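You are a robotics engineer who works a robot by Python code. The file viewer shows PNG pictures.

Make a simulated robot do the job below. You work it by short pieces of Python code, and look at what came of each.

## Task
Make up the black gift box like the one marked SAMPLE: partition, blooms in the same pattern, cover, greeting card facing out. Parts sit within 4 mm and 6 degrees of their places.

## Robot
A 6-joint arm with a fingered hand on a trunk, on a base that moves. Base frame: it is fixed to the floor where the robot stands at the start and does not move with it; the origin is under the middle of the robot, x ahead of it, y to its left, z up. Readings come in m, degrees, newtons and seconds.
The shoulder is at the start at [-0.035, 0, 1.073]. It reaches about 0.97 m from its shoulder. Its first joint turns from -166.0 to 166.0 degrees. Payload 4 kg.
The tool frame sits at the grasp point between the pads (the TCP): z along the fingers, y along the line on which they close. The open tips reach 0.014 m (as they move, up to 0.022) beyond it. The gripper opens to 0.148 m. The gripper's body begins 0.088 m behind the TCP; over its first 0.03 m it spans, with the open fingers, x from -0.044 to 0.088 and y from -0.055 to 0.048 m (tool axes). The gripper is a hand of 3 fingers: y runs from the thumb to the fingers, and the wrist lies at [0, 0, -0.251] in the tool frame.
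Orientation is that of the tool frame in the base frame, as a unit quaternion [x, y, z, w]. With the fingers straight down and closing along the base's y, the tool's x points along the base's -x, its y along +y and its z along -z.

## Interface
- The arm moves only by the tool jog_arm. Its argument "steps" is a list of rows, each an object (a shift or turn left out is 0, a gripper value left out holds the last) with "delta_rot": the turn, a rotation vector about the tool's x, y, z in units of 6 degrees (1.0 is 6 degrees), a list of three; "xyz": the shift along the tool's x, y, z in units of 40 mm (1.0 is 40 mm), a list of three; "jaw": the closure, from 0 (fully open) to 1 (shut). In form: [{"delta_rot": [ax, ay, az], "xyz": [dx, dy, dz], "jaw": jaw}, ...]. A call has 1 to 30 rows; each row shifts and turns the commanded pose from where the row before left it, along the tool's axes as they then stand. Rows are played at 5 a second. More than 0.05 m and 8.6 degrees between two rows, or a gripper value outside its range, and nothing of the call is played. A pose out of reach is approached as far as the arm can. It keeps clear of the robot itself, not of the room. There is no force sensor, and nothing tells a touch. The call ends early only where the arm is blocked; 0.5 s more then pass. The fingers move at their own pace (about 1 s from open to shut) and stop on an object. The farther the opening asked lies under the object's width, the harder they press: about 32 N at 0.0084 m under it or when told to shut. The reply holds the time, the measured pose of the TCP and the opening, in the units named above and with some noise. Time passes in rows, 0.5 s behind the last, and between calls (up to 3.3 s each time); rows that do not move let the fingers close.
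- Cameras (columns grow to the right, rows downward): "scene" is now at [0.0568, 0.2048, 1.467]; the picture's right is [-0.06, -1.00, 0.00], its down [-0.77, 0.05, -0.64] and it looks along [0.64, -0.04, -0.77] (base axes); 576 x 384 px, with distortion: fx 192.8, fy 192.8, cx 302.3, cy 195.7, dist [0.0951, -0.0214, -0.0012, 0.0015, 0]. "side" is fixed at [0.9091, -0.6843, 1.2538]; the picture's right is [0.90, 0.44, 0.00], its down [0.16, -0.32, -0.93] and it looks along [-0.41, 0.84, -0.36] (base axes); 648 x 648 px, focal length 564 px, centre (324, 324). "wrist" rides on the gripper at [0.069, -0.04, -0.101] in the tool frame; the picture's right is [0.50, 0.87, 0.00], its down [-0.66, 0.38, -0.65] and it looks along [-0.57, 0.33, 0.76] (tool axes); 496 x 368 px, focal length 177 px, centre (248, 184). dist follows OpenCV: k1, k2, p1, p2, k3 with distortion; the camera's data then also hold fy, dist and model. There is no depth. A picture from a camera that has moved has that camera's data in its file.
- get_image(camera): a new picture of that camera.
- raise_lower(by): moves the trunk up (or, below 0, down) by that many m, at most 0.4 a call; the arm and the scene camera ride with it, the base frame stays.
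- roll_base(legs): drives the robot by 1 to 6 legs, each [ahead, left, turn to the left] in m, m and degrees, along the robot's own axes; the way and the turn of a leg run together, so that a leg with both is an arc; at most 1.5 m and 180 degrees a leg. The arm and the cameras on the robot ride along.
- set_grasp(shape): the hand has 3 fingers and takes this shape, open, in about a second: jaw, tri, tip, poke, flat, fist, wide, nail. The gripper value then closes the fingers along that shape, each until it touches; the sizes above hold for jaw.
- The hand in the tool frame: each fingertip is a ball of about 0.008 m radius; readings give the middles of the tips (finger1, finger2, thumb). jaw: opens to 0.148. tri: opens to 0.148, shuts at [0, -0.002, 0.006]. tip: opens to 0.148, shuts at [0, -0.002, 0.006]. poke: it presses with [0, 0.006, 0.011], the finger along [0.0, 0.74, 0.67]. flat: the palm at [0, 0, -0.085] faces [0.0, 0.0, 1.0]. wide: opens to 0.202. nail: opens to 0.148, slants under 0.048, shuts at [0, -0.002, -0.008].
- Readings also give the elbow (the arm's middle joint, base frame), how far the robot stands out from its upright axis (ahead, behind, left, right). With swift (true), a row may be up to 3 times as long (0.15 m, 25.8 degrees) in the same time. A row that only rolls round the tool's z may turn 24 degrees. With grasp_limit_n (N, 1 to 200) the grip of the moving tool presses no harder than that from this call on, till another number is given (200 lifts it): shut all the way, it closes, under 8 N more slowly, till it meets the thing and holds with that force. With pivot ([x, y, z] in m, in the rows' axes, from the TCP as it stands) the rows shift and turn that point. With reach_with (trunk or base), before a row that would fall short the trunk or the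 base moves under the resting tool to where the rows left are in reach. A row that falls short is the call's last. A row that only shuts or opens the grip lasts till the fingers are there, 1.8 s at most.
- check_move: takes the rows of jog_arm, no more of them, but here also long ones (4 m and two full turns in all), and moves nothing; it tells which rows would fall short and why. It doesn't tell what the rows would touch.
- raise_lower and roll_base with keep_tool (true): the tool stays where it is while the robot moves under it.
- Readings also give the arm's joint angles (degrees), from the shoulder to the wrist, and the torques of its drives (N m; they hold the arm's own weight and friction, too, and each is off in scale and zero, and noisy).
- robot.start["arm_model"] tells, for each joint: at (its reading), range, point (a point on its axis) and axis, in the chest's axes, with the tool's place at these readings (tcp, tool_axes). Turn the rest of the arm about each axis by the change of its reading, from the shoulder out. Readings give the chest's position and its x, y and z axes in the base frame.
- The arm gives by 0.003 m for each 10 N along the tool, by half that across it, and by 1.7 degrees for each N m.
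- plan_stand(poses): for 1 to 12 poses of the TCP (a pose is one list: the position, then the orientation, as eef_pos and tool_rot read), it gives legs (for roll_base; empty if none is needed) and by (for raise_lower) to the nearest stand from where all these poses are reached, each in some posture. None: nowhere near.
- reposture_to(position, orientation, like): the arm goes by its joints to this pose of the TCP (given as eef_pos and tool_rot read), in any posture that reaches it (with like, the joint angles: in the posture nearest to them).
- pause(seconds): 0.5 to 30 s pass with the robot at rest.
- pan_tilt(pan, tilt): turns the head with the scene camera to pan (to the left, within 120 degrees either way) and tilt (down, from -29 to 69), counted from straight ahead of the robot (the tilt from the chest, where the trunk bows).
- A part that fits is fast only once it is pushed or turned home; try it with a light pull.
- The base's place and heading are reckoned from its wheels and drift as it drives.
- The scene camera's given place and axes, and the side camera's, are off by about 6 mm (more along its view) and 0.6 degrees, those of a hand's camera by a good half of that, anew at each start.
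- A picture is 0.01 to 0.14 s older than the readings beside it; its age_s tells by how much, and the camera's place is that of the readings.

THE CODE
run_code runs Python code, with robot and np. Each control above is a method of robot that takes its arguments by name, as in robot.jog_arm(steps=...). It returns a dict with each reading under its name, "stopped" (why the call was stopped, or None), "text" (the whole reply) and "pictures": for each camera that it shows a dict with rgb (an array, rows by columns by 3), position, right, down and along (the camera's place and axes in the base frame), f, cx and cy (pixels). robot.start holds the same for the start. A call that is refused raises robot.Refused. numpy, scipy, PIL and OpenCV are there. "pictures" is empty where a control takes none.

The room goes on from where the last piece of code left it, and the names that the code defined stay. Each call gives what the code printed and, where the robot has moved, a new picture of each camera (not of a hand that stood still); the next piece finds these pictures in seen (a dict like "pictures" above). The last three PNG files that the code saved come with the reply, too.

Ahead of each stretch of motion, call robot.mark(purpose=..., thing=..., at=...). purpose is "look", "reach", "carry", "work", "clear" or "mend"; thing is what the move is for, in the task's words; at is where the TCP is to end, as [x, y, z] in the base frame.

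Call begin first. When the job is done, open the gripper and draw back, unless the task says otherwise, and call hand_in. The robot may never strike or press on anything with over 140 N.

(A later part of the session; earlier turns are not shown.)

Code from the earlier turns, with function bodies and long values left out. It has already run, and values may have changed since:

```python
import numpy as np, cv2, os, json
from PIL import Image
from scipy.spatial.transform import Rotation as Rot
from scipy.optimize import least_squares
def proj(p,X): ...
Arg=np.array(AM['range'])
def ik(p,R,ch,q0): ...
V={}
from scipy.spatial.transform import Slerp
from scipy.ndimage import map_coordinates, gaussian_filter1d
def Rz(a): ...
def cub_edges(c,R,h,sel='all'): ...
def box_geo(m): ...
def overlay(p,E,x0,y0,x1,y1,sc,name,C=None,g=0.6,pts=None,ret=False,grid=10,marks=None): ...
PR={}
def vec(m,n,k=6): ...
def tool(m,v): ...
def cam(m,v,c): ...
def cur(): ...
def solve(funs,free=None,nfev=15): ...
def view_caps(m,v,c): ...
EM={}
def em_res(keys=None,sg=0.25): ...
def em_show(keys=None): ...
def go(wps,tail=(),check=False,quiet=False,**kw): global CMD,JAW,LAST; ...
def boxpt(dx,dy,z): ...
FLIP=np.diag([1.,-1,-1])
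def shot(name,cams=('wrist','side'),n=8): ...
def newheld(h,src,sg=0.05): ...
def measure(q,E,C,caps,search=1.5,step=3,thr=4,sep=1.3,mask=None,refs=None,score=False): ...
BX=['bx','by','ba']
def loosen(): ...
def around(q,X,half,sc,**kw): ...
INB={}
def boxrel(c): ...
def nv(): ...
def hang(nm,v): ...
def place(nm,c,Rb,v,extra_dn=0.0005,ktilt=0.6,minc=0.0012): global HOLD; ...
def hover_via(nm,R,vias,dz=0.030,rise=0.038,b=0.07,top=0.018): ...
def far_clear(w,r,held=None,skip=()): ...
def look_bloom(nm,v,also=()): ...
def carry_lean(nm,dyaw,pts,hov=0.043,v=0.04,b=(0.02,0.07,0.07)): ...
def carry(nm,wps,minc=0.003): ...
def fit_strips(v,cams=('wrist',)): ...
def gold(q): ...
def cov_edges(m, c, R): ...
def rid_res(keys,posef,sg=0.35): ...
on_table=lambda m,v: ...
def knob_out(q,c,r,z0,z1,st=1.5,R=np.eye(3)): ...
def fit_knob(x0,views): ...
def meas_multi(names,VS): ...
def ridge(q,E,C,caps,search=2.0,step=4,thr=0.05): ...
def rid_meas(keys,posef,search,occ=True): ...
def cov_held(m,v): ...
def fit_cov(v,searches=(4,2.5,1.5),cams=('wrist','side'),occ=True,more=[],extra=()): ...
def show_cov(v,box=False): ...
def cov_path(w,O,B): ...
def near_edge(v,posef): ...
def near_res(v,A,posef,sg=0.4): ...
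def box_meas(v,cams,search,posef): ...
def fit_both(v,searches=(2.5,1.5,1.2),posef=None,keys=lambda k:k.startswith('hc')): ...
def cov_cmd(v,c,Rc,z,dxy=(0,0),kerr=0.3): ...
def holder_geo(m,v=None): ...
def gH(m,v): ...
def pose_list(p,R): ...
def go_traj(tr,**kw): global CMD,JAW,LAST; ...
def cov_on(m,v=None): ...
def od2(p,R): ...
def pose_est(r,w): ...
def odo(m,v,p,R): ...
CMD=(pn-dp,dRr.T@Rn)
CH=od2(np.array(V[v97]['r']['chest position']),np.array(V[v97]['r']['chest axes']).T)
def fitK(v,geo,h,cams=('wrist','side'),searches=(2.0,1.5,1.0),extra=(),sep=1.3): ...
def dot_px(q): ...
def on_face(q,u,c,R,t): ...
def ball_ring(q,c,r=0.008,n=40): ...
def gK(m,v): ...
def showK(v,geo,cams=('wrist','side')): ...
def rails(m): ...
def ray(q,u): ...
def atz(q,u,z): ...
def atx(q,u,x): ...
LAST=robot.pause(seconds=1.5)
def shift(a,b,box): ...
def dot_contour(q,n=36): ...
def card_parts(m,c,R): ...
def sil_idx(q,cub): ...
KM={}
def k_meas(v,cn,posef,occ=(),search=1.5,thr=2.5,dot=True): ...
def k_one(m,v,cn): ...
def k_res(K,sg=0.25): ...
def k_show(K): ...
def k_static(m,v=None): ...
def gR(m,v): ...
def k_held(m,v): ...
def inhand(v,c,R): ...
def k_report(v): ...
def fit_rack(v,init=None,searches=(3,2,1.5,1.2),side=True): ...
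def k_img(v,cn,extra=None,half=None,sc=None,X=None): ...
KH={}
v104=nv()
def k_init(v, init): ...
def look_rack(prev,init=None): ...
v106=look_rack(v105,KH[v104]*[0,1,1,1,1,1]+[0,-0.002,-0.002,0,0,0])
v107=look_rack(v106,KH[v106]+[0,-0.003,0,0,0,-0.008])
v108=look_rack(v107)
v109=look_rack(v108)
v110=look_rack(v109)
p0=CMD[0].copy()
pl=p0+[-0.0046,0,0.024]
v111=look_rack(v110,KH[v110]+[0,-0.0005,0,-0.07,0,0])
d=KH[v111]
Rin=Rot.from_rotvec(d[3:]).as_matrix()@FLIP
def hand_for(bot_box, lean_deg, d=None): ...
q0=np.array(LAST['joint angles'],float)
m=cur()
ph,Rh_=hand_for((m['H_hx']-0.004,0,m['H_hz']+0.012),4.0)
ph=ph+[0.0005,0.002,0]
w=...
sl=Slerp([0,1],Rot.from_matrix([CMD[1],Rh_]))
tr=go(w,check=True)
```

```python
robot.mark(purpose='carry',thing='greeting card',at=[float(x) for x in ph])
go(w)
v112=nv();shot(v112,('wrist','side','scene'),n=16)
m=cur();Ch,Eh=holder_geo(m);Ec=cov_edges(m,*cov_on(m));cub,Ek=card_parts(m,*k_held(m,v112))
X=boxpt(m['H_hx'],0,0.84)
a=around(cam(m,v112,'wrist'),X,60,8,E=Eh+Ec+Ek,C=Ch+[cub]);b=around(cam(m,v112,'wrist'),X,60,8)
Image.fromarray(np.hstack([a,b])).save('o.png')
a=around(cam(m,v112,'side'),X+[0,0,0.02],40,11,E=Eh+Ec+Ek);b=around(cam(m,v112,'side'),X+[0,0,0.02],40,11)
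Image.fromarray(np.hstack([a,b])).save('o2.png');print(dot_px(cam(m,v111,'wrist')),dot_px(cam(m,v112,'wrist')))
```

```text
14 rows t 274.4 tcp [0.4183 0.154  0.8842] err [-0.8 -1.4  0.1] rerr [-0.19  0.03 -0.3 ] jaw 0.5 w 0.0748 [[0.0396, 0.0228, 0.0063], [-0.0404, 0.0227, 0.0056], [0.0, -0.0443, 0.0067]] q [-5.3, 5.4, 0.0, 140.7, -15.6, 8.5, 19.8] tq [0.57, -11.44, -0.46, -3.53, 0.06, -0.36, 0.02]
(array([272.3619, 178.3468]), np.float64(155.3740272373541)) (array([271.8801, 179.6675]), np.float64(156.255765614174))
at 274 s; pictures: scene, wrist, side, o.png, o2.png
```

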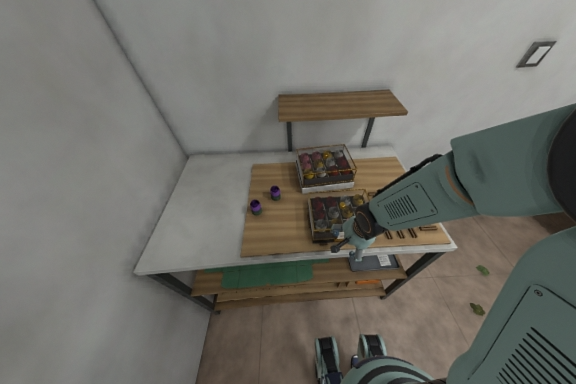

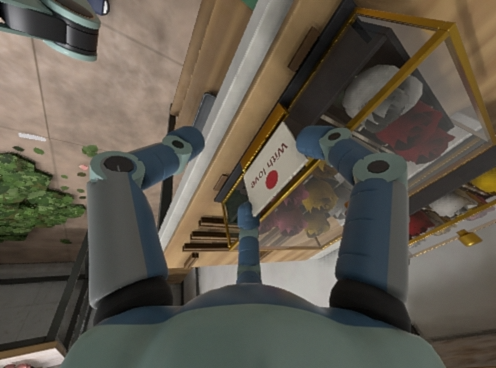

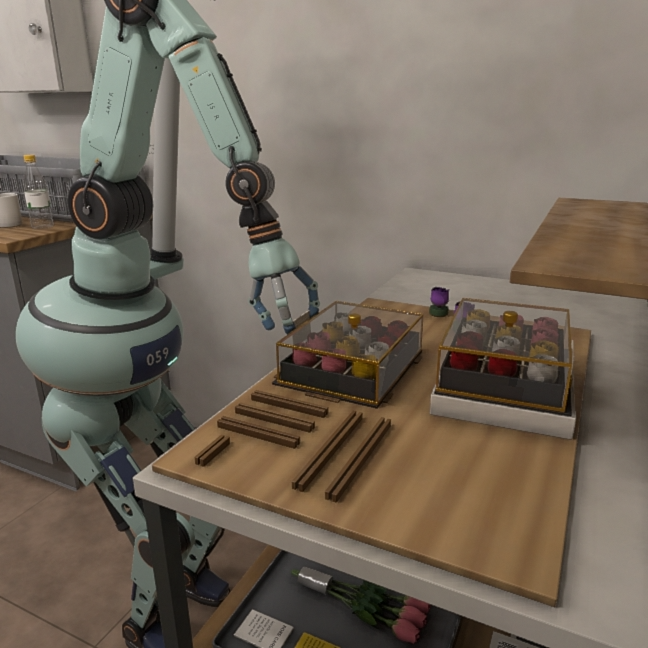

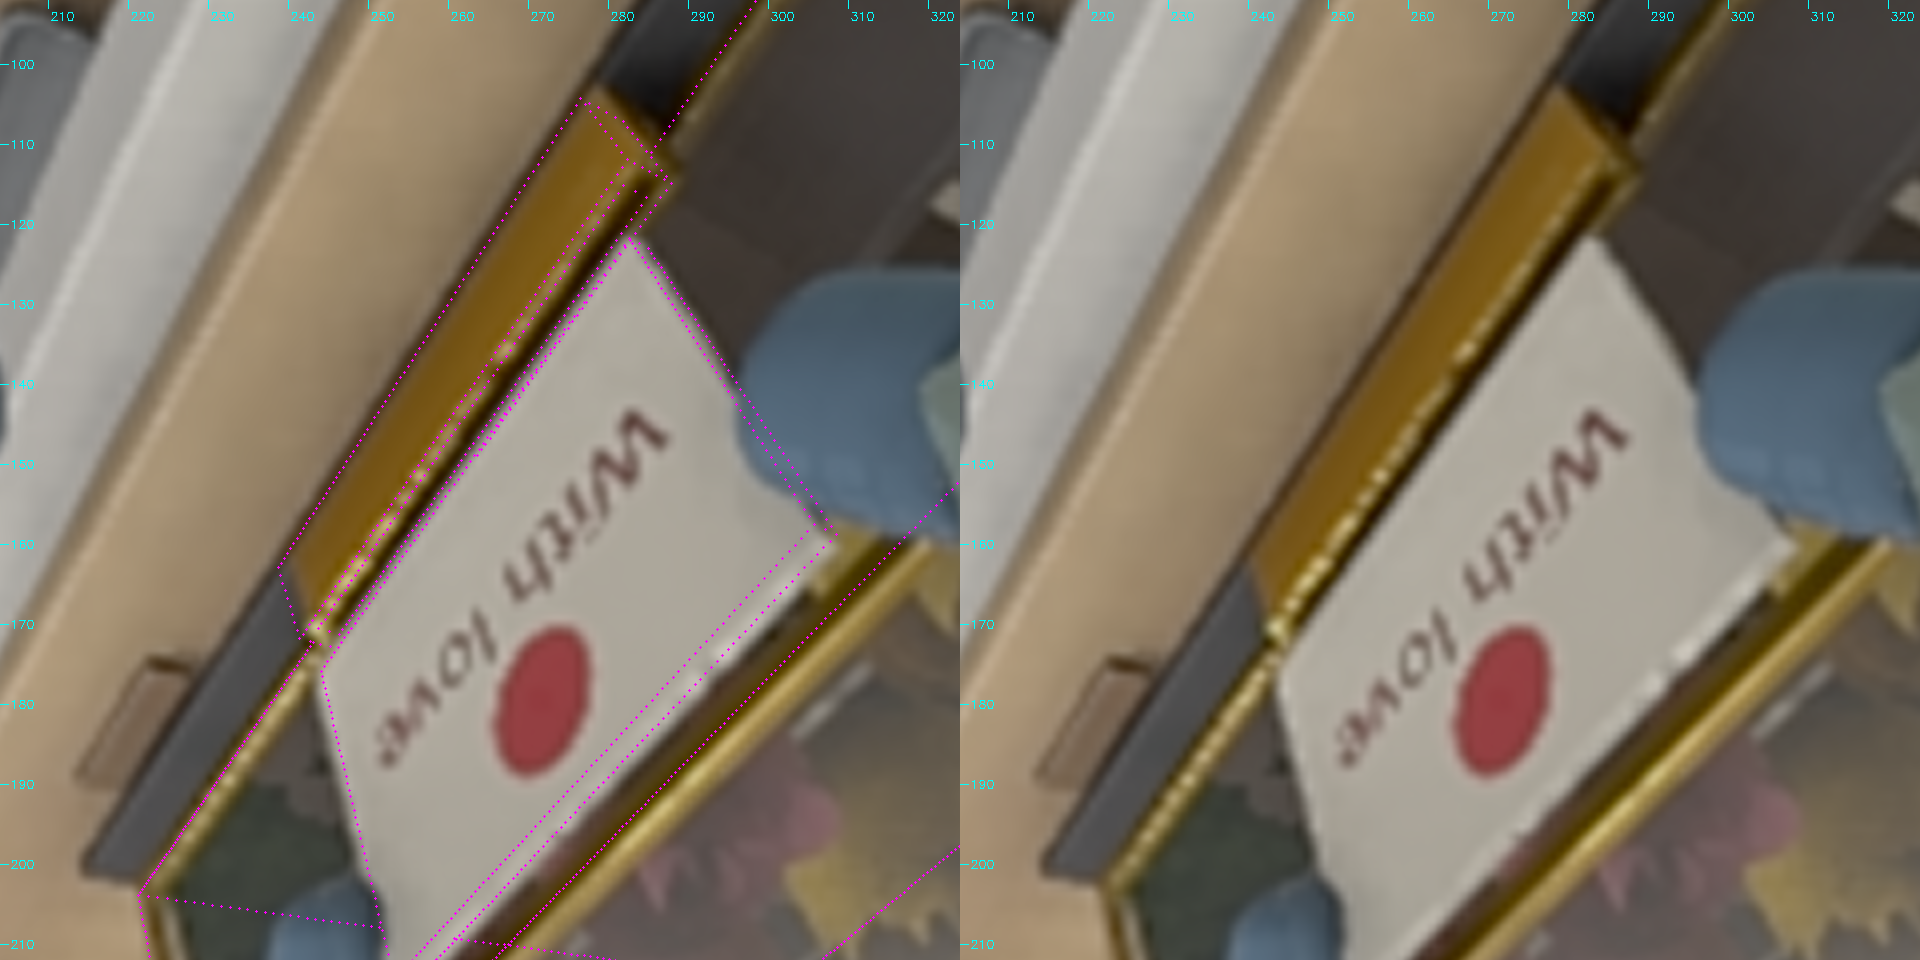

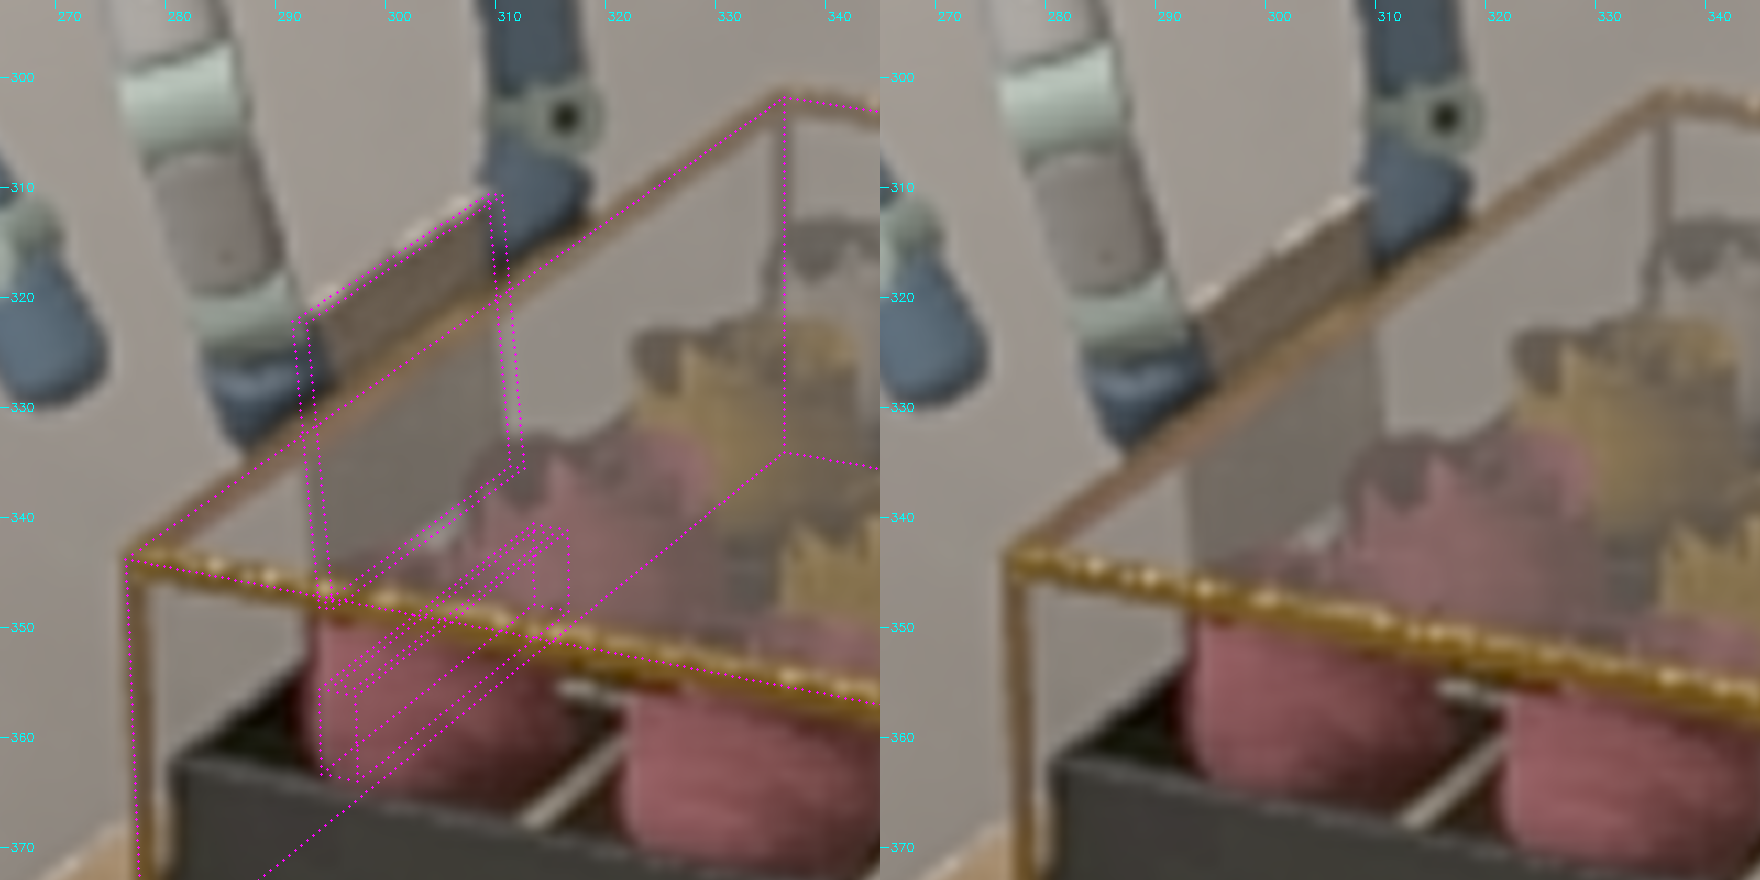

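```python
print({k:(np.round(PR[k],5)) for k in PR if k.startswith('H_') or k in('qx','qy','qa')})
if '_vc0' not in globals(): _vc0=view_caps
def card_caps(m,v):
    c,R=k_held(m,v);return [(c-R[:,2]*z+R[:,0]*0.031,c-R[:,2]*z-R[:,0]*0.031,0.0045) for z in np.linspace(0.002,0.047,8)]
HM={}
def h_meas(v,search):
    m=cur();C,E=holder_geo(m);q=cam(m,v,'wrist');cub,Ek=card_parts(m,*k_held(m,v))
    big=(cub[0],cub[1],cub[2]+0.0012)
    HM[v]=measure(q,E,C+[big],_vc0(m,v,'wrist'),search=search,step=2,thr=2.5,sep=0.8)
def h_one(m,v):
    A=HM[v];E=np.array(holder_geo(m)[1]);i=A[:,0].astype(int);X=E[i,0]+A[:,1:2]*(E[i,1]-E[i,0]);return ((proj(cam(m,v,'wrist'),X)-A[:,2:4])*A[:,4:6]).sum(1),i
def h_res(vs,sg=0.35):
    def f(m):
        r=[]
        for v in vs: e,i=h_one(m,v);r.append(e/sg/np.sqrt(np.maximum(np.bincount(i)[i]/5,1)))
        return np.concatenate(r)
    return f
def k_slot(v,pr=True):
    m=cur();c,R=k_held(m,v);RB=Rz(m['ba']);o=np.array([m['H_hx'],m['H_hy'],m['H_hz']]);b=c-R[:,2]*m['kh']
    P=[boxrel(b+R[:,0]*s*m['kl']/2)-o for s in(1,0,-1)];p,Rt=tool(m,v);T=[boxrel(p+Rt@np.array(t)) for t in([0.0402,0.023,0.006],[-0.0402,0.023,0.006])]
    if pr: print(v,'bottom edge vs slot (mm)',np.round(np.array(P)*1e3,2).tolist(),'eul',np.round(Rot.from_matrix((RB@Rz(np.pi/2)).T@R).as_euler('xyz',degrees=True),2),'tip centres to cover wall',[round((m['qx']-0.0898-t[0])*1e3,1) for t in T],'z',round(T[0][2],4))
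    return np.array(P)
def fit_hold(v,init,searches=(2.5,1.5,1.2),side=True,extra=()):
    global view_caps
    newheld('kk',init,0.02);K=[(v,'wrist'),(v,'side')];loosen()
    for i in range(6): PR['v%s_%d'%(v,i)][2]=0.002 if i<3 else 0.004
    for s_ in searches:
        m=cur();view_caps=lambda m,v,c:_vc0(m,v,c)+(card_caps(m,v) if c=='wrist' else [])
        try: rid_meas(K,cov_on,s_);box_meas(v,('wrist','side'),min(s_,2.0)*0.8,cov_on)
        finally: view_caps=_vc0
        k_meas(v,'wrist',k_held,holder_geo(m)[0],search=s_);h_meas(v,min(s_,1.8));KK=K[:1]
        if side and s_<2:
            view_caps=lambda m,v,c:_vc0(m,v,c)+[(a,b,0.004) for a,b in cov_edges(m,*cov_on(m))]+[(b+[0,0,0.018],b+[0,0,0.044],0.026) for b in INB.values()]
            try: k_meas(v,'side',k_held,box_geo(m)[0],search=1.3,thr=2)
            finally: view_caps=_vc0
            if len(KM[(v,'side')][1]): KK=K
        sd=solve([rid_res(K,cov_on),em_res(K),k_res(KK),h_res([v])],free=lambda k:k.startswith(('kk','v%s_'%v)) or k in BX or k in('qx','qy','qa') or k in extra,nfev=8)
    m=cur();k_show(KK);em_show(K);e,i=h_one(m,v);print('holder',{int(j):(int((i==j).sum()),round(float(np.median(e[i==j])),2)) for j in np.unique(i)})
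    print('box',[round(float(m[k]),4) for k in BX],'cover',np.round([m['qx']*1e3,m['qy']*1e3,m['qa']*57.3],2));k_report(v);k_slot(v);KH[v]=vec(m,'kk');return sd
def hold_img(v,name='o.png'):
    m=cur();Ch,Eh=holder_geo(m);Ec=cov_edges(m,*cov_on(m));cub,Ek=card_parts(m,*k_held(m,v));X=boxpt(m['H_hx'],0,0.838)
    a=around(cam(m,v,'wrist'),X,48,10,E=Eh+Ec+Ek,C=Ch+[cub],pts=np.vstack([HM[v][:,2:4],KM[(v,'wrist')][1][:,2:4]]));b=around(cam(m,v,'wrist'),X,48,10)
    Image.fromarray(np.hstack([a,b])).save(name)
for k in('qx','qy','qa'): PR[k][1]=PR[k][0];PR[k][2]=0.001 if k!='qa' else 0.006
sd=fit_hold(v112,KH[v111]+[-0.001,0,0,0,0,0]);hold_img(v112)
m=cur();cub,Ek=card_parts(m,*k_held(m,v112));Image.fromarray(around(cam(m,v112,'side'),boxpt(m['H_hx'],0,0.865),30,14,E=Ek+cov_edges(m,*cov_on(m)),C=[cub],pts=KM[(v112,'side')][1][:,2:4])).save('o2.png')
```

```text
{'H_hx': array([-0.0959, -0.096 ,  0.003 ]), 'H_hy': array([-0.0002,  0.    ,  0.002 ]), 'H_hz': array([0.8307, 0.8303, 0.002 ]), 'H_hw': array([0.0067, 0.007 , 0.002 ]), 'H_hl': array([0.0762, 0.0766, 0.003 ]), 'H_hsw': array([0.0035, 0.0036, 0.002 ]), 'H_hsl': array([0.071, 0.072, 0.003]), 'qx': array([0.0003, 0.    , 0.003 ]), 'qy': array([0.0005, 0.    , 0.003 ]), 'qa': array([0.0014, 0.    , 0.01  ])}
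112 wrist {1: (33, -0.39), 2: (32, 0.09), 9: (11, -0.14), 10: (8, 0.07)} dot rms 0.15
112 side {1: (7, -0.5), 3: (4, 0.32), 8: (2, 0.64), 10: (2, 0.35)} 
112 wrist 129 mad 0.41 rms 0.50 | 112 side 59 mad 0.25 rms 0.37 | 
holder {3: (2, 0.23), 4: (33, -0.01), 5: (32, 0.42), 7: (1, 0.13), 11: (2, 0.98), 14: (32, -0.14)}
box [0.5455, 0.1515, -0.0014] cover [0.71 2.96 0.26]
112 in hand [-0.32 24.29 -2.88 12.94  0.5  -0.51] dv [-0.3 -0.5 -0.4] top [0.4405 0.153  0.8933] eul [-3.   -0.13  0.17] tips in card [[39.8, -1.0, -9.6], [-40.1, 0.0, -8.3]]
112 bottom edge vs slot (mm) [[-6.6, 35.24, 13.44], [-6.45, 1.69, 13.36], [-6.31, -31.86, 13.29]] eul [-3.   -0.13  0.25] tip centres to cover wall [np.float64(14.4), np.float64(14.9)] z 0.8842
at 274 s; pictures: o.png, o2.png
```

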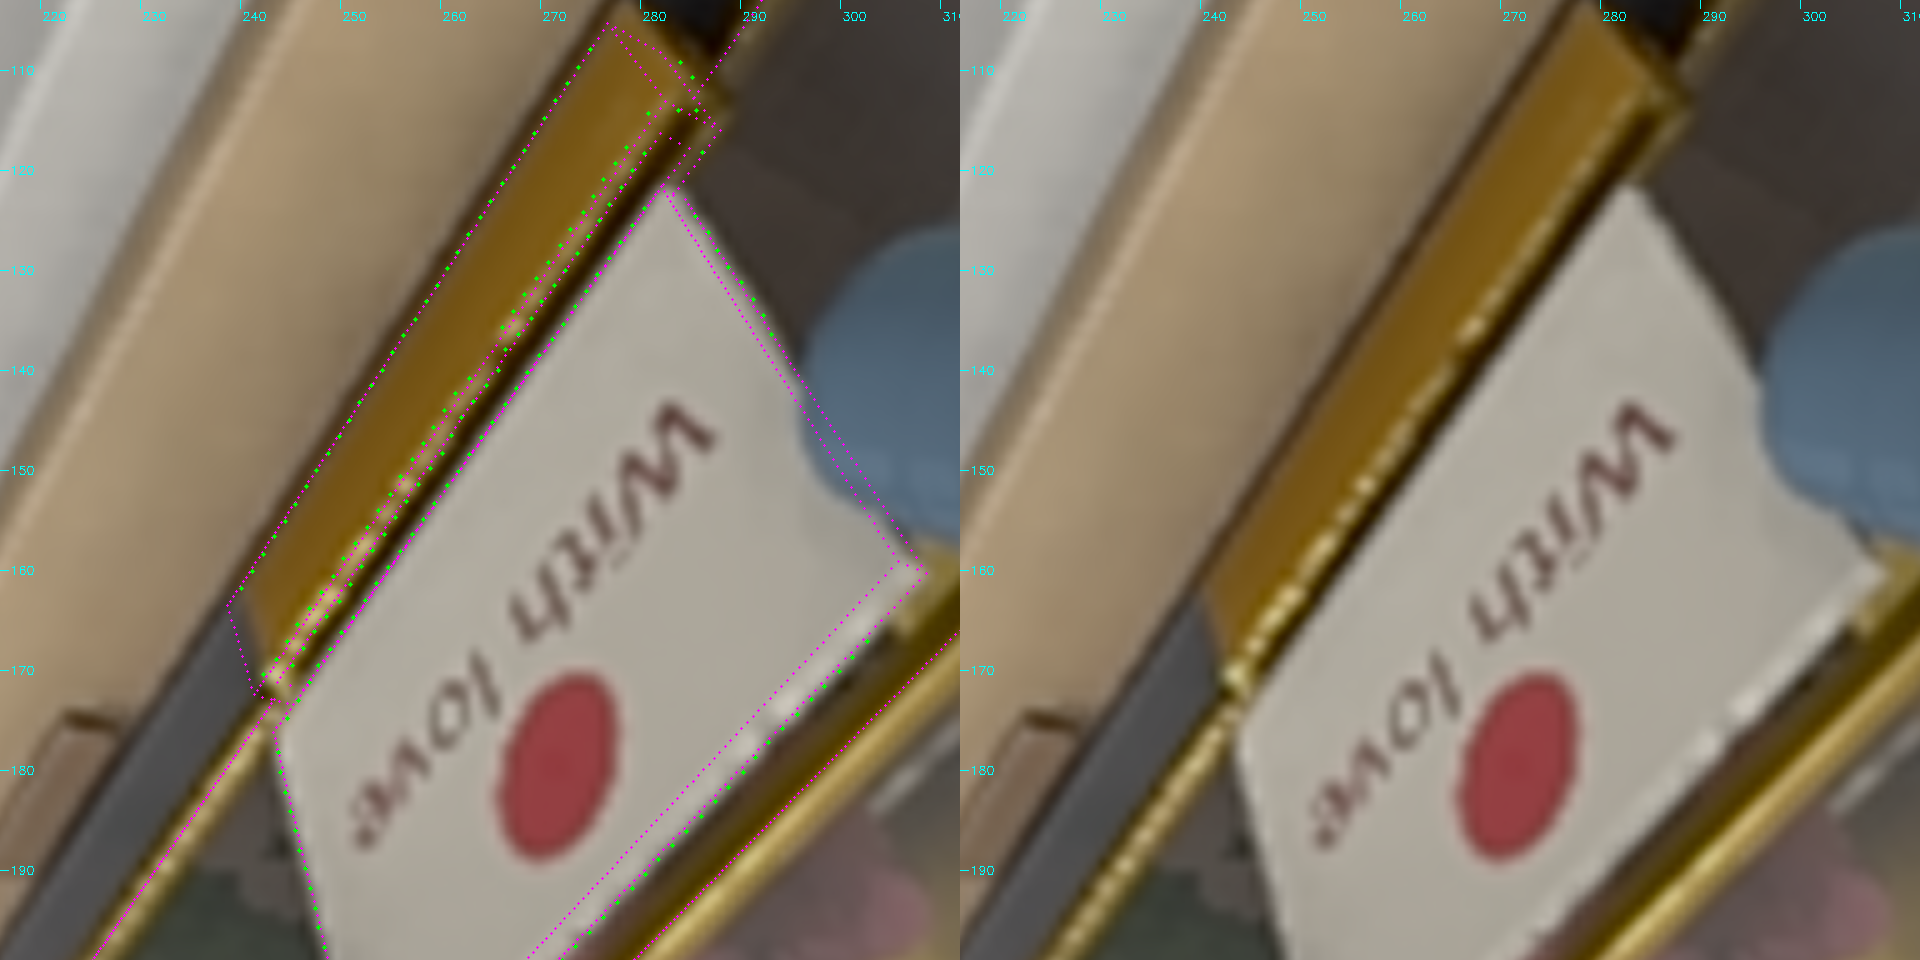

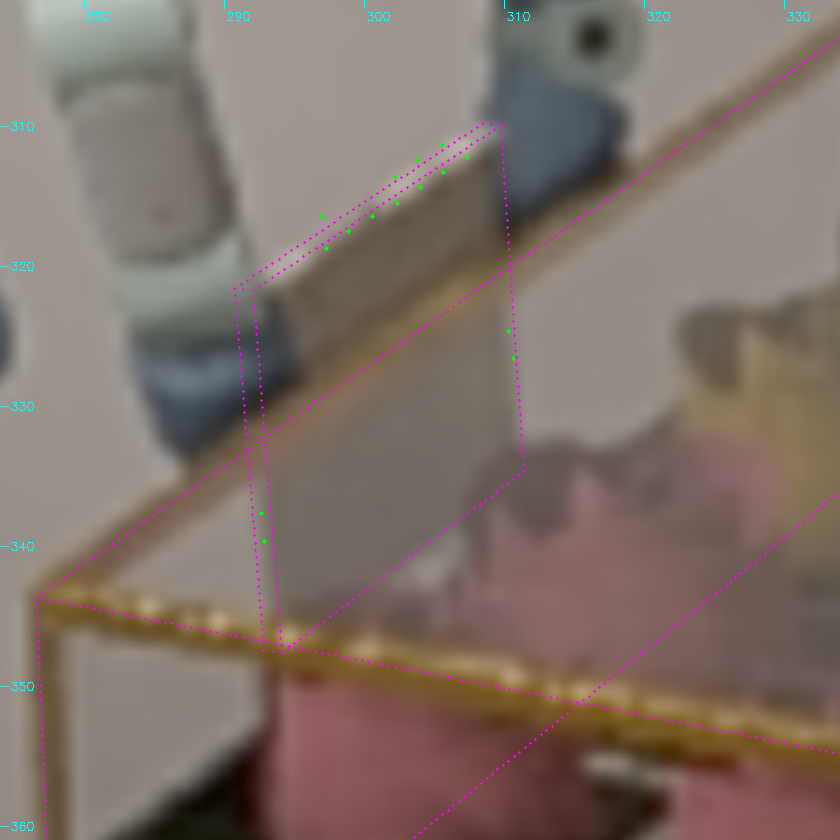

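```python
# restore the box pose that the hover was planned with
Rc=Rh_@Rin;ba0=np.arctan2(Rc[1,0],Rc[0,0])-np.pi/2
bot=(ph-[0.0005,0.002,0])+Rh_@KH[v111][:3]-Rc[:,2]*cur()['kh'];b0=bot-Rz(ba0)@[cur()['H_hx']-0.004,0,0];print(b0,np.degrees(ba0))
BOX0=dict(bx=b0[0],by=b0[1],ba=ba0,qx=0.00032,qy=0.00054,qa=0.00138)
for k,val in BOX0.items(): PR[k][0]=PR[k][1]=val
SS,ZZ=np.meshgrid(np.arange(-0.031,0.0311,0.0005),np.arange(0.002,0.0371,0.0005))
def rect(m,v,d):
    p,R=tool(m,v);c=p+R@d[:3];Rc=R@Rot.from_rotvec(d[3:]).as_matrix()@FLIP;q=cam(m,v,'wrist')
    if 'lg' not in V[v]: V[v]['lg']=spline_filter(cv2.GaussianBlur(q['rgb'][...,1:].mean(2).astype(float),(0,0),0.5))
    X=c+SS.ravel()[:,None]*Rc[:,0]+m['kt']/2*Rc[:,1]-ZZ.ravel()[:,None]*Rc[:,2];u=proj(q,X)-0.5
    return map_coordinates(V[v]['lg'],[u[:,1],u[:,0]],order=3,prefilter=False).reshape(SS.shape)
from scipy.ndimage import spline_filter,gaussian_filter,grey_closing,binary_dilation
def norm_(I):
    bg=gaussian_filter(grey_closing(I,size=(9,9)),3);return I/bg
m=cur();R_ref=rect(m,v109,KH[v109]);ims=[R_ref,rect(m,v110,KH[v110]),rect(m,v111,KH[v111]),rect(m,v112,KH[v112])]
Image.fromarray(np.clip(cv2.resize(np.vstack([np.hstack(ims[:2]),np.hstack(ims[2:])])[:,::-1],None,fx=6,fy=6,interpolation=cv2.INTER_CUBIC),0,255).astype(np.uint8)).save('o.png')
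```

```text
[0.5456 0.1535 0.8427] 0.25099134017515445
at 274 s; pictures: o.png
```

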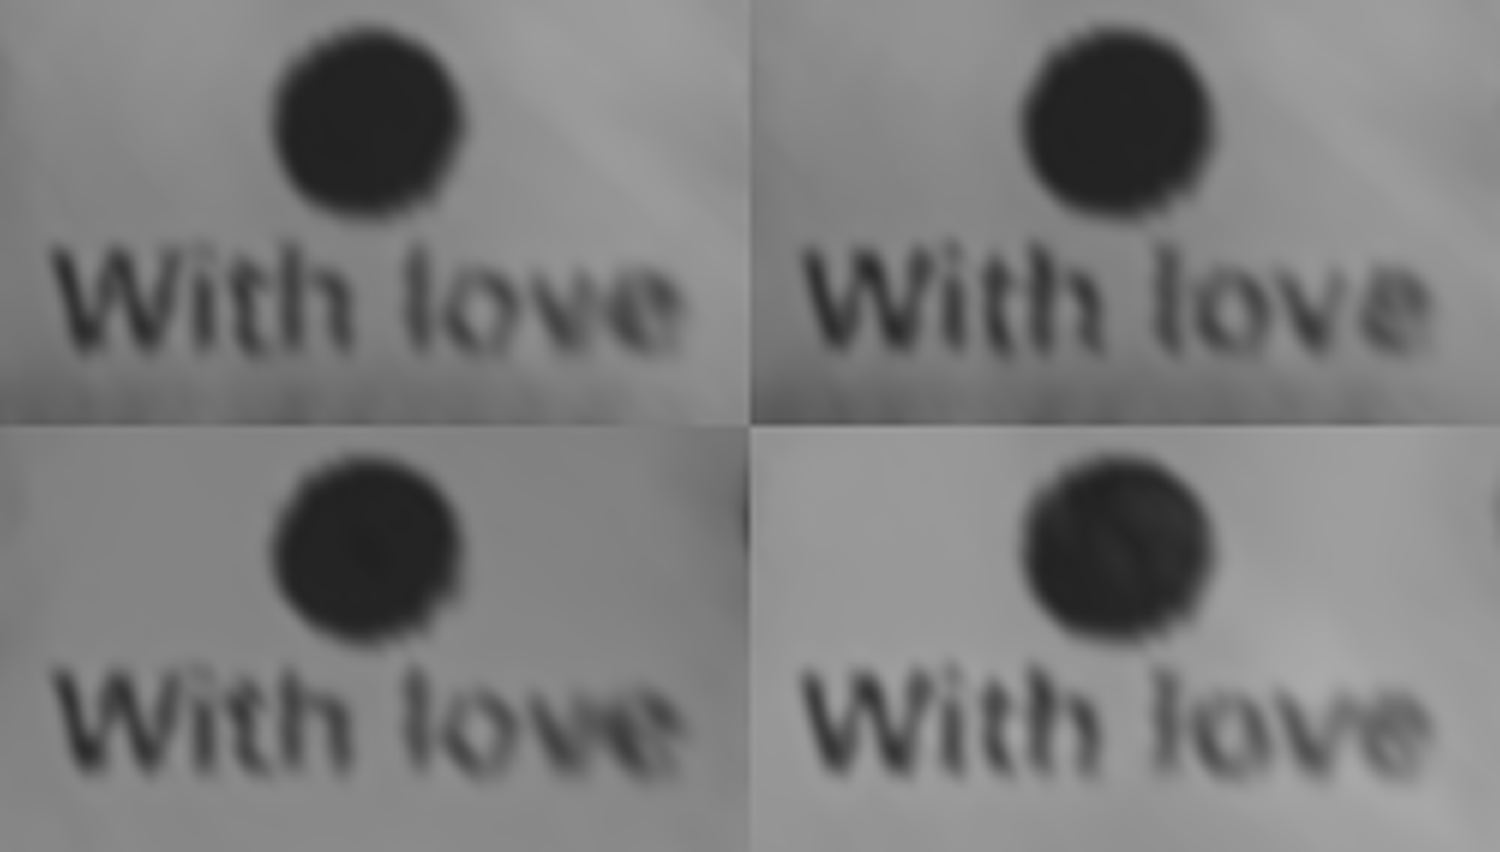

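```python
def norm_(I):
    ink=(np.hypot(SS-0.0006,ZZ-0.0122)<0.0108);lo=I<grey_closing(I,size=(9,9))-4;w=~(ink|binary_dilation(lo,iterations=1))
    bg=gaussian_filter(I*w,6)/np.maximum(gaussian_filter(w*1.0,6),1e-6);return I/bg
m=cur();refs_=['99',v104,v106,v107,v108,v109,v110];TPL=np.mean([norm_(rect(m,v,KH[v])) for v in refs_],0)
MSK=((np.hypot(SS-0.0006,ZZ-0.0122)<0.0105)|((ZZ>0.0205)&(ZZ<0.0335)&(abs(SS)<0.029)));MSK&=(np.add.outer(np.arange(SS.shape[0]),np.arange(SS.shape[1]))%2==0)
BAS=np.c_[np.ones(MSK.sum()),SS[MSK]*30,ZZ[MSK]*30]
def ph_res(v,d,m=None):
    I=rect(m or cur(),v,d)[MSK];t=TPL[MSK];dotm=(np.hypot(SS-0.0006,ZZ-0.0122)<0.0106)[MSK]*1.0
    A=np.c_[BAS,BAS*t[:,None],dotm,dotm*t,BAS[:,1]**2,BAS[:,2]**2];return (I-A@np.linalg.lstsq(A,I,rcond=None)[0])/np.percentile(I,85)
def ph_fit(v,d0):
    m=cur();so=least_squares(lambda x:ph_res(v,x*1e-3,m),d0*1e3,x_scale=[1,1,1,20,20,20],diff_step=None);return so.x*1e-3,np.sqrt(np.mean(so.fun**2))
U_=np.array([1e3,1e3,1e3,57.3,57.3,57.3])
for v in refs_+[v111,v112]:
    d,rm=ph_fit(v,KH[v]);print(v,np.round(d*U_,2),'diff',np.round((d-KH[v])*U_,2),round(rm,3))
```

```text
99 [ 2.53 25.64  0.77 12.59  0.1   0.56] diff [ 0.17 -0.26 -0.39 -0.04  0.09 -0.05] 0.026
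104 [-0.93 29.07  2.04 12.61  0.04  0.6 ] diff [ 0.28 -0.34 -0.51 -0.22 -0.01 -0.2 ] 0.028
106 [ 0.3  30.65 -0.8  15.75  0.09  0.54] diff [ 0.03 -0.14 -0.19 -0.1   0.15 -0.15] 0.028
107 [-0.12 26.59 -0.97 14.91  0.04  0.19] diff [ 0.01 -0.03 -0.03 -0.14 -0.08  0.08] 0.022
108 [-0.35 26.65 -0.97 14.97  0.09  0.09] diff [-0.11  0.07  0.12  0.01  0.12 -0.  ] 0.024
109 [-0.2  25.17 -1.38 13.47  0.23  0.21] diff [-0.15  0.11  0.12  0.22  0.22  0.12] 0.025
110 [-0.29 24.92 -1.55 13.34  0.07 -0.04] diff [-0.16  0.13  0.16  0.24  0.26  0.05] 0.024
111 [-0.4  24.94 -0.74 11.82 -0.09  0.01] diff [-0.1   0.07  0.1  -0.25  0.    0.22] 0.031
112 [-0.99 24.85 -1.73 12.52  0.23 -0.17] diff [-0.67  0.56  1.16 -0.42 -0.28  0.34] 0.029
at 274 s; pictures: none, as the robot has not moved
```

```python
for i,val in enumerate([0,-0.0023,0,0,0,0]): PR['v112_%d'%i][0]=val
d112,_=ph_fit(v112,KH[v112]);newheld('kk',d112,0.02)
m=cur();Ch,Eh=holder_geo(m);Ec=cov_edges(m,*cov_on(m));cub,Ek=card_parts(m,*k_held(m,v112));Cb,Eb=box_geo(m)
overlay(cam(m,v112,'wrist'),Eh+Ec+Ek+Eb,200,0,496,280,6,'o.png',C=Ch+[cub]+Cb,g=0.55)
print([k for k in PR if k.startswith(('f','b'))]);print({k:round(m[k],4) for k in m if k.startswith('b')})
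```

```text
['bx', 'by', 'ba', 'bl', 'bw', 'bh', 'bt', 'bf']
{'bx': np.float64(0.5456), 'by': np.float64(0.1535), 'ba': np.float64(0.0044), 'bl': np.float64(0.2241), 'bw': np.float64(0.169), 'bh': np.float64(0.042), 'bt': np.float64(0.0034), 'bf': np.float64(0.0052)}
at 274 s; pictures: o.png
```

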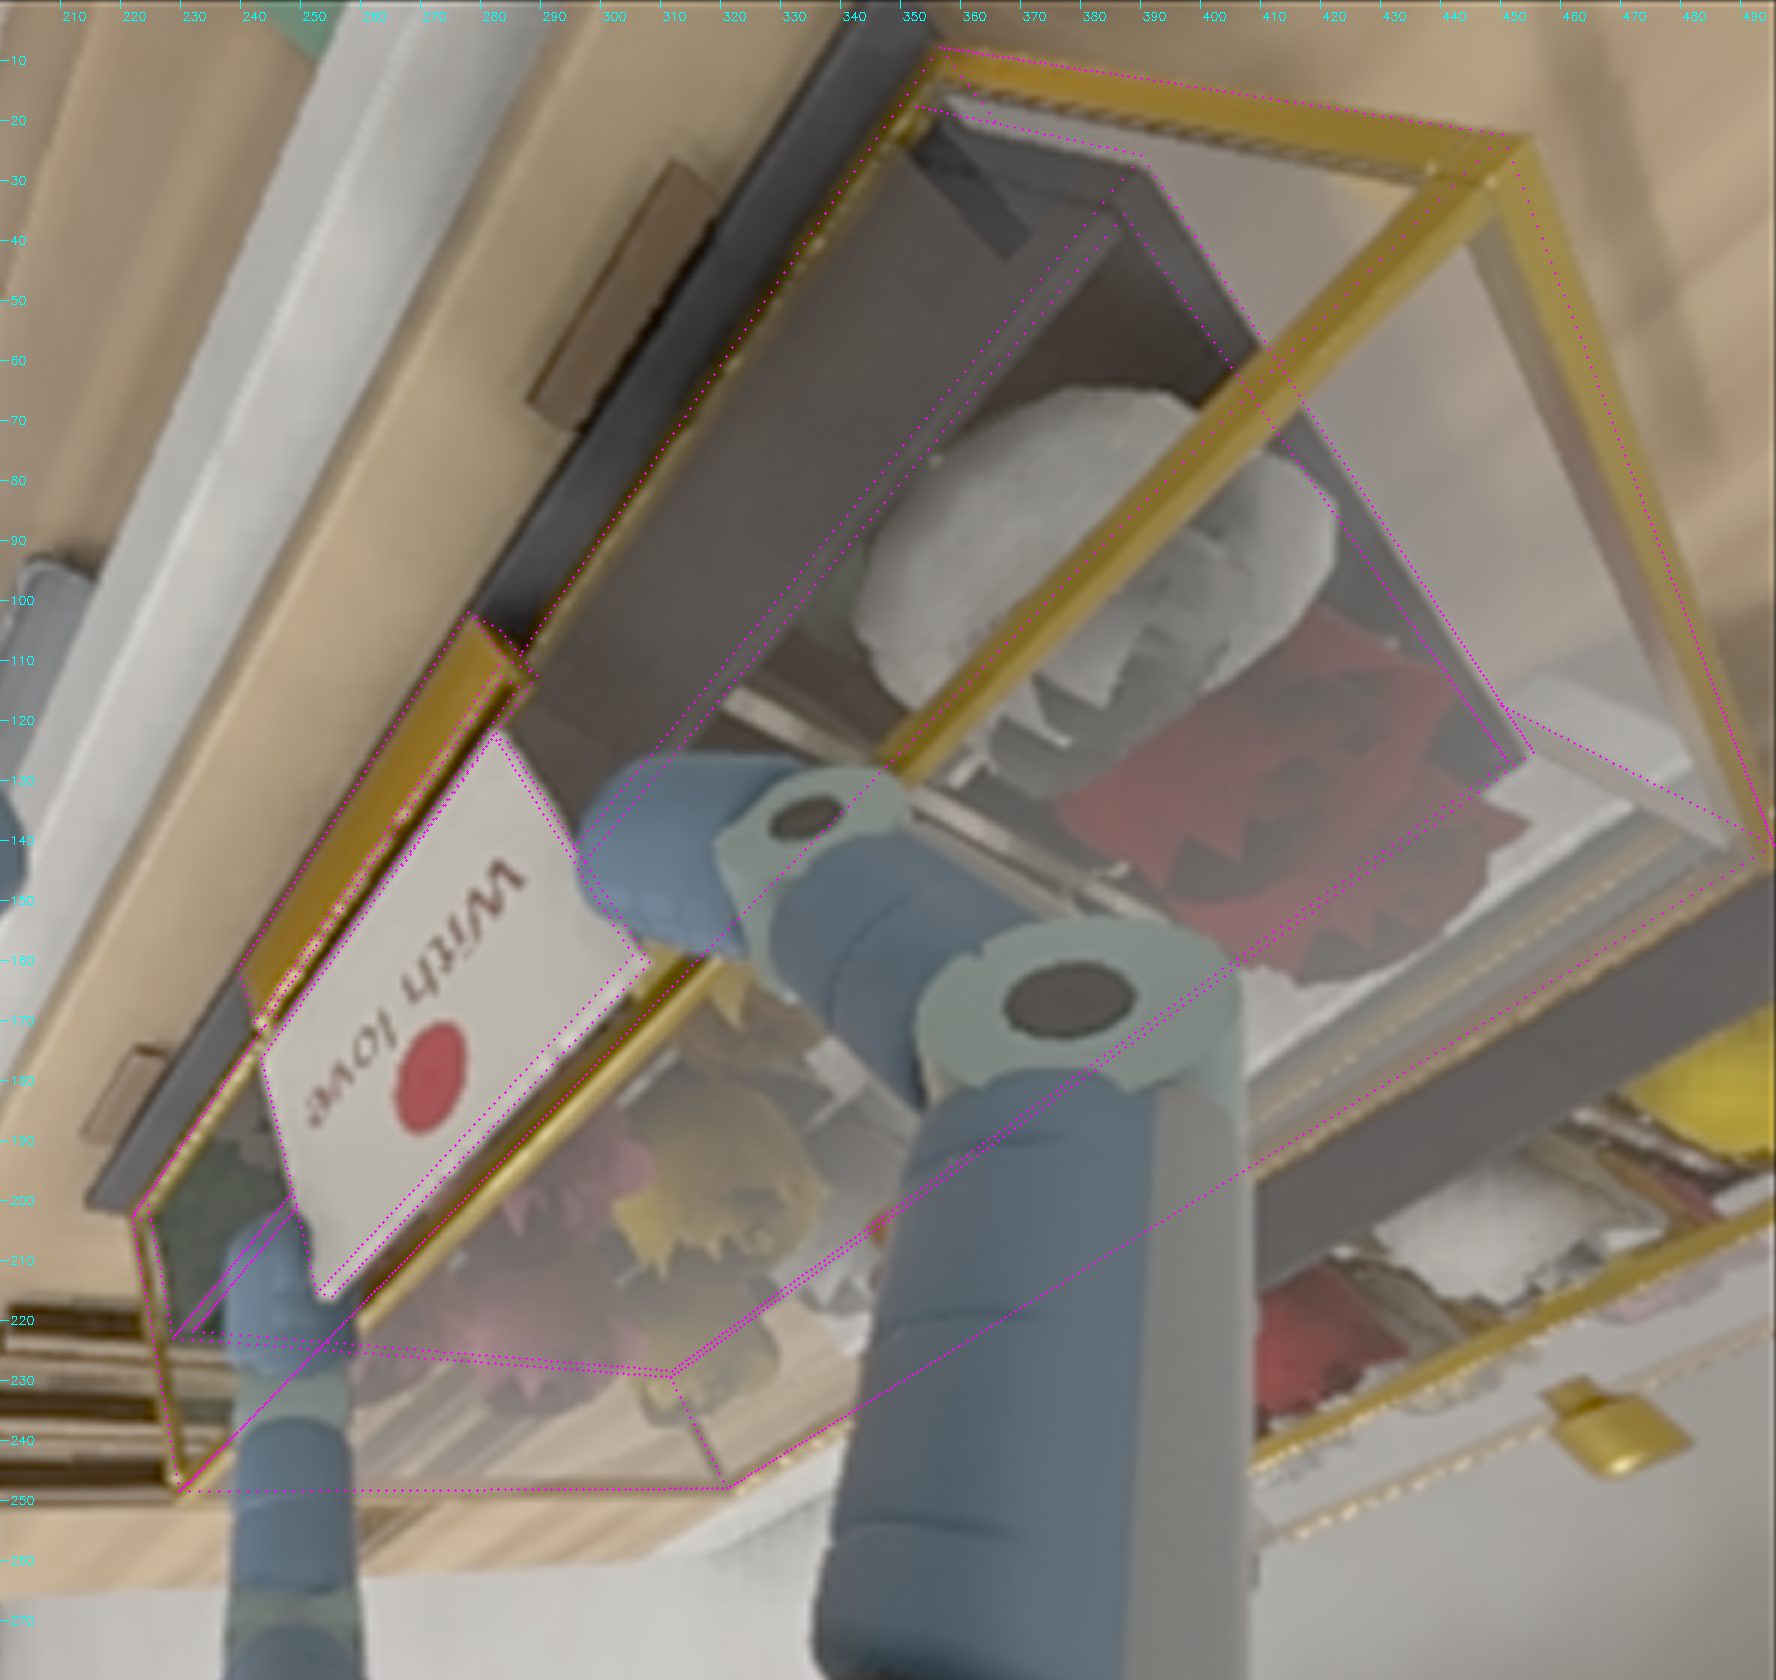

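```python
PR['cbw']=[0.0036,0.0036,0.001]
def bars(m):
    c,R=cov_on(m);out=[]
    for a,b in cov_edges(m,c,R):
        dl=R.T@(b-a);h=np.full(3,m['cbw']/2);h[np.argmax(abs(dl))]+=np.linalg.norm(dl)/2;out.append(((a+b)/2,R,h))
    return out
BM={}
def bar_meas(v,cn,search):
    m=cur();q=cam(m,v,cn);B=bars(m);sel=[];E=[]
    for j,cub in enumerate(B):
        if cub[0][2]<0.83: continue
        ax=np.argmax(cub[2]);Ee=cub_edges(*cub)
        for i in sil_idx(q,cub):
            if i//4==ax: sel.append((j,i));a,b=Ee[i];u=(b-a)/np.linalg.norm(b-a);E.append((a,b))
    caps=_vc0(m,v,cn)+(card_caps(m,v) if cn=='wrist' else []);cub=card_parts(m,*k_held(m,v))[0]
    A=measure(q,E,box_geo(m)[0],caps,search=search,step=3,thr=3,sep=1.5);A=A[(A[:,1]>0.06)&(A[:,1]<0.94)];BM[(v,cn)]=(sel,A)
def bar_one(m,v,cn):
    sel,A=BM[(v,cn)];B=bars(m);ce={j:cub_edges(*B[j]) for j in set(s[0] for s in sel)};E=np.array([ce[j][i] for j,i in sel]);i=A[:,0].astype(int);X=E[i,0]+A[:,1:2]*(E[i,1]-E[i,0])
    return ((proj(cam(m,v,cn),X)-A[:,2:4])*A[:,4:6]).sum(1),i
def bar_res(K,sg=0.35):
    def f(m):
        r=[]
        for v,cn in K: e,i=bar_one(m,v,cn);r.append(e*BM[(v,cn)][1][:,6]/sg/np.sqrt(np.maximum(np.bincount(i)[i]/5,1)))
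        return np.concatenate(r)
    return f
def fit_hold(v,init,searches=(2.2,1.5,1.0),side=True,extra=(),show=True):
    global view_caps
    d,rm=ph_fit(v,init);newheld('kk',d,0.02);K=[(v,'wrist'),(v,'side')]
    d=0.6*d+0.4*np.asarray(init);d,_=ph_fit(v,d)
    for i in range(6): PR['v%s_%d'%(v,i)][2]=0.002 if i<3 else 0.004
    for k in BOX0: PR[k][1]=PR[k][0];PR[k][2]=0.0004 if k[1]!='a' else 0.003
    for s_ in searches:
        m=cur();view_caps=lambda m,v,c:_vc0(m,v,c)+(card_caps(m,v) if c=='wrist' else [])
        try: rid_meas(K[1:],cov_on,1.5);box_meas(v,('wrist','side'),min(s_,1.5),cov_on)
        finally: view_caps=_vc0
        bar_meas(v,'wrist',s_);k_meas(v,'wrist',k_held,holder_geo(m)[0],search=1.5,dot=False);h_meas(v,min(s_,1.6));KK=[]
        if side:
            view_caps=lambda m,v,c:_vc0(m,v,c)+[(a,b,0.0035) for a,b in cov_edges(m,*cov_on(m))]+[(b+[0,0,0.018],b+[0,0,0.042],0.024) for b in INB.values()]
            try: k_meas(v,'side',k_held,box_geo(m)[0],search=1.5,thr=2)
            finally: view_caps=_vc0
            if len(KM[(v,'side')][1]): KK=K[1:]
        F=[rid_res(K[1:],cov_on),em_res(K,0.35),bar_res(K[:1]),k_res(K[:1],0.6),h_res([v],0.3),lambda m:ph_res(v,vec(m,'kk'),m)/0.12]+([k_res(KK,0.3)] if KK else [])
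        sd=solve(F,free=lambda k:k.startswith(('kk','v%s_'%v)) or k in BOX0 or k in extra,nfev=8)
    m=cur();e,i=h_one(m,v)
    if show:
        k_show(K[:1]+KK);em_show(K);print('holder',{int(j):(int((i==j).sum()),round(float(np.median(e[i==j])),2)) for j in np.unique(i)})
        e,i=bar_one(m,v,'wrist');print('bars',{BM[(v,'wrist')][0][j]:(int((i==j).sum()),round(float(np.median(e[i==j])),2)) for j in np.unique(i)})
    print('box',[round(float(m[k]),4) for k in BX],'cover',np.round([m['qx']*1e3,m['qy']*1e3,m['qa']*57.3],2),{k:round(m[k]*1e3,2) for k in extra},'drot',np.round(vec(m,'v%s_'%v)[3:]*57.3,2));k_report(v);k_slot(v);KH[v]=vec(m,'kk');return sd
for k in('H_hx','H_hy','H_hz','H_hl'): PR[k][1]=PR[k][0];PR[k][2]=0.0005
for i,val in enumerate([-0.001,-0.0015,0,0,0,0]): PR['v112_%d'%i][0]=val
sd=fit_hold(v112,d112,extra=('cbw','H_hx','H_hy','H_hz','H_hl'));hold_img(v112)
m=cur();Ch,Eh=holder_geo(m);cub,Ek=card_parts(m,*k_held(m,v112));Cb,Eb=box_geo(m)
overlay(cam(m,v112,'wrist'),Eh+Ek+Eb+sum([cub_edges(*b) for b in bars(m)],[]),200,0,496,280,6,'o2.png',C=Ch+[cub]+Cb+bars(m),g=0.55,pts=np.vstack([BM[(v112,'wrist')][1][:,2:4],EM[(v112,'wrist')][1][:,2:4]]))
```

```text
112 wrist {1: (33, -0.57), 2: (32, 0.51), 9: (11, -0.24), 10: (8, 0.43)} 
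112 side {1: (7, -0.59), 3: (4, 0.27), 8: (3, 0.24), 9: (1, 1.47), 10: (4, -0.09)} 
112 wrist 220 mad 0.29 rms 0.41 | 112 side 54 mad 0.20 rms 0.34 | 
holder {3: (1, -0.48), 4: (34, -0.01), 5: (32, 0.29), 7: (4, -0.11), 8: (3, -0.07), 9: (2, 0.02), 11: (3, 0.06), 13: (1, 0.08), 14: (32, -0.2), 15: (2, 0.22)}
bars {(1, 1): (17, -0.17), (1, 2): (16, 0.37), (3, 0): (33, -0.51), (3, 3): (31, 0.32), (5, 4): (35, 0.15), (5, 7): (39, -0.58), (7, 4): (9, 0.51), (7, 7): (23, -0.22), (8, 8): (9, 0.32), (8, 11): (13, -0.23), (9, 9): (23, -0.64), (9, 10): (26, 0.6), (10, 8): (5, 0.56), (10, 11): (5, -0.01), (11, 9): (11, -0.31), (11, 10): (12, 0.12)}
box [0.5454, 0.1539, 0.0015] cover [ 0.56 -0.2   0.2 ] {'cbw': np.float64(3.39), 'H_hx': np.float64(-96.17), 'H_hy': np.float64(-0.38), 'H_hz': np.float64(830.63), 'H_hl': np.float64(76.27)} drot [-0.22  0.1   0.07]
112 in hand [-1.   24.9  -1.73 12.68  0.28 -0.15] dv [-1.3 -1.4  0.7] top [0.4405 0.1516 0.8935] eul [-3.26  0.03  0.03] tips in card [[40.6, 0.2, -8.5], [-39.4, 0.7, -7.5]]
112 bottom edge vs slot (mm) [[-5.95, 31.68, 13.63], [-5.98, -1.87, 13.65], [-6.01, -35.42, 13.67]] eul [-3.26  0.03 -0.05] tip centres to cover wall [np.float64(15.2), np.float64(15.6)] z 0.8853
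at 274 s; pictures: o.png, o2.png
```

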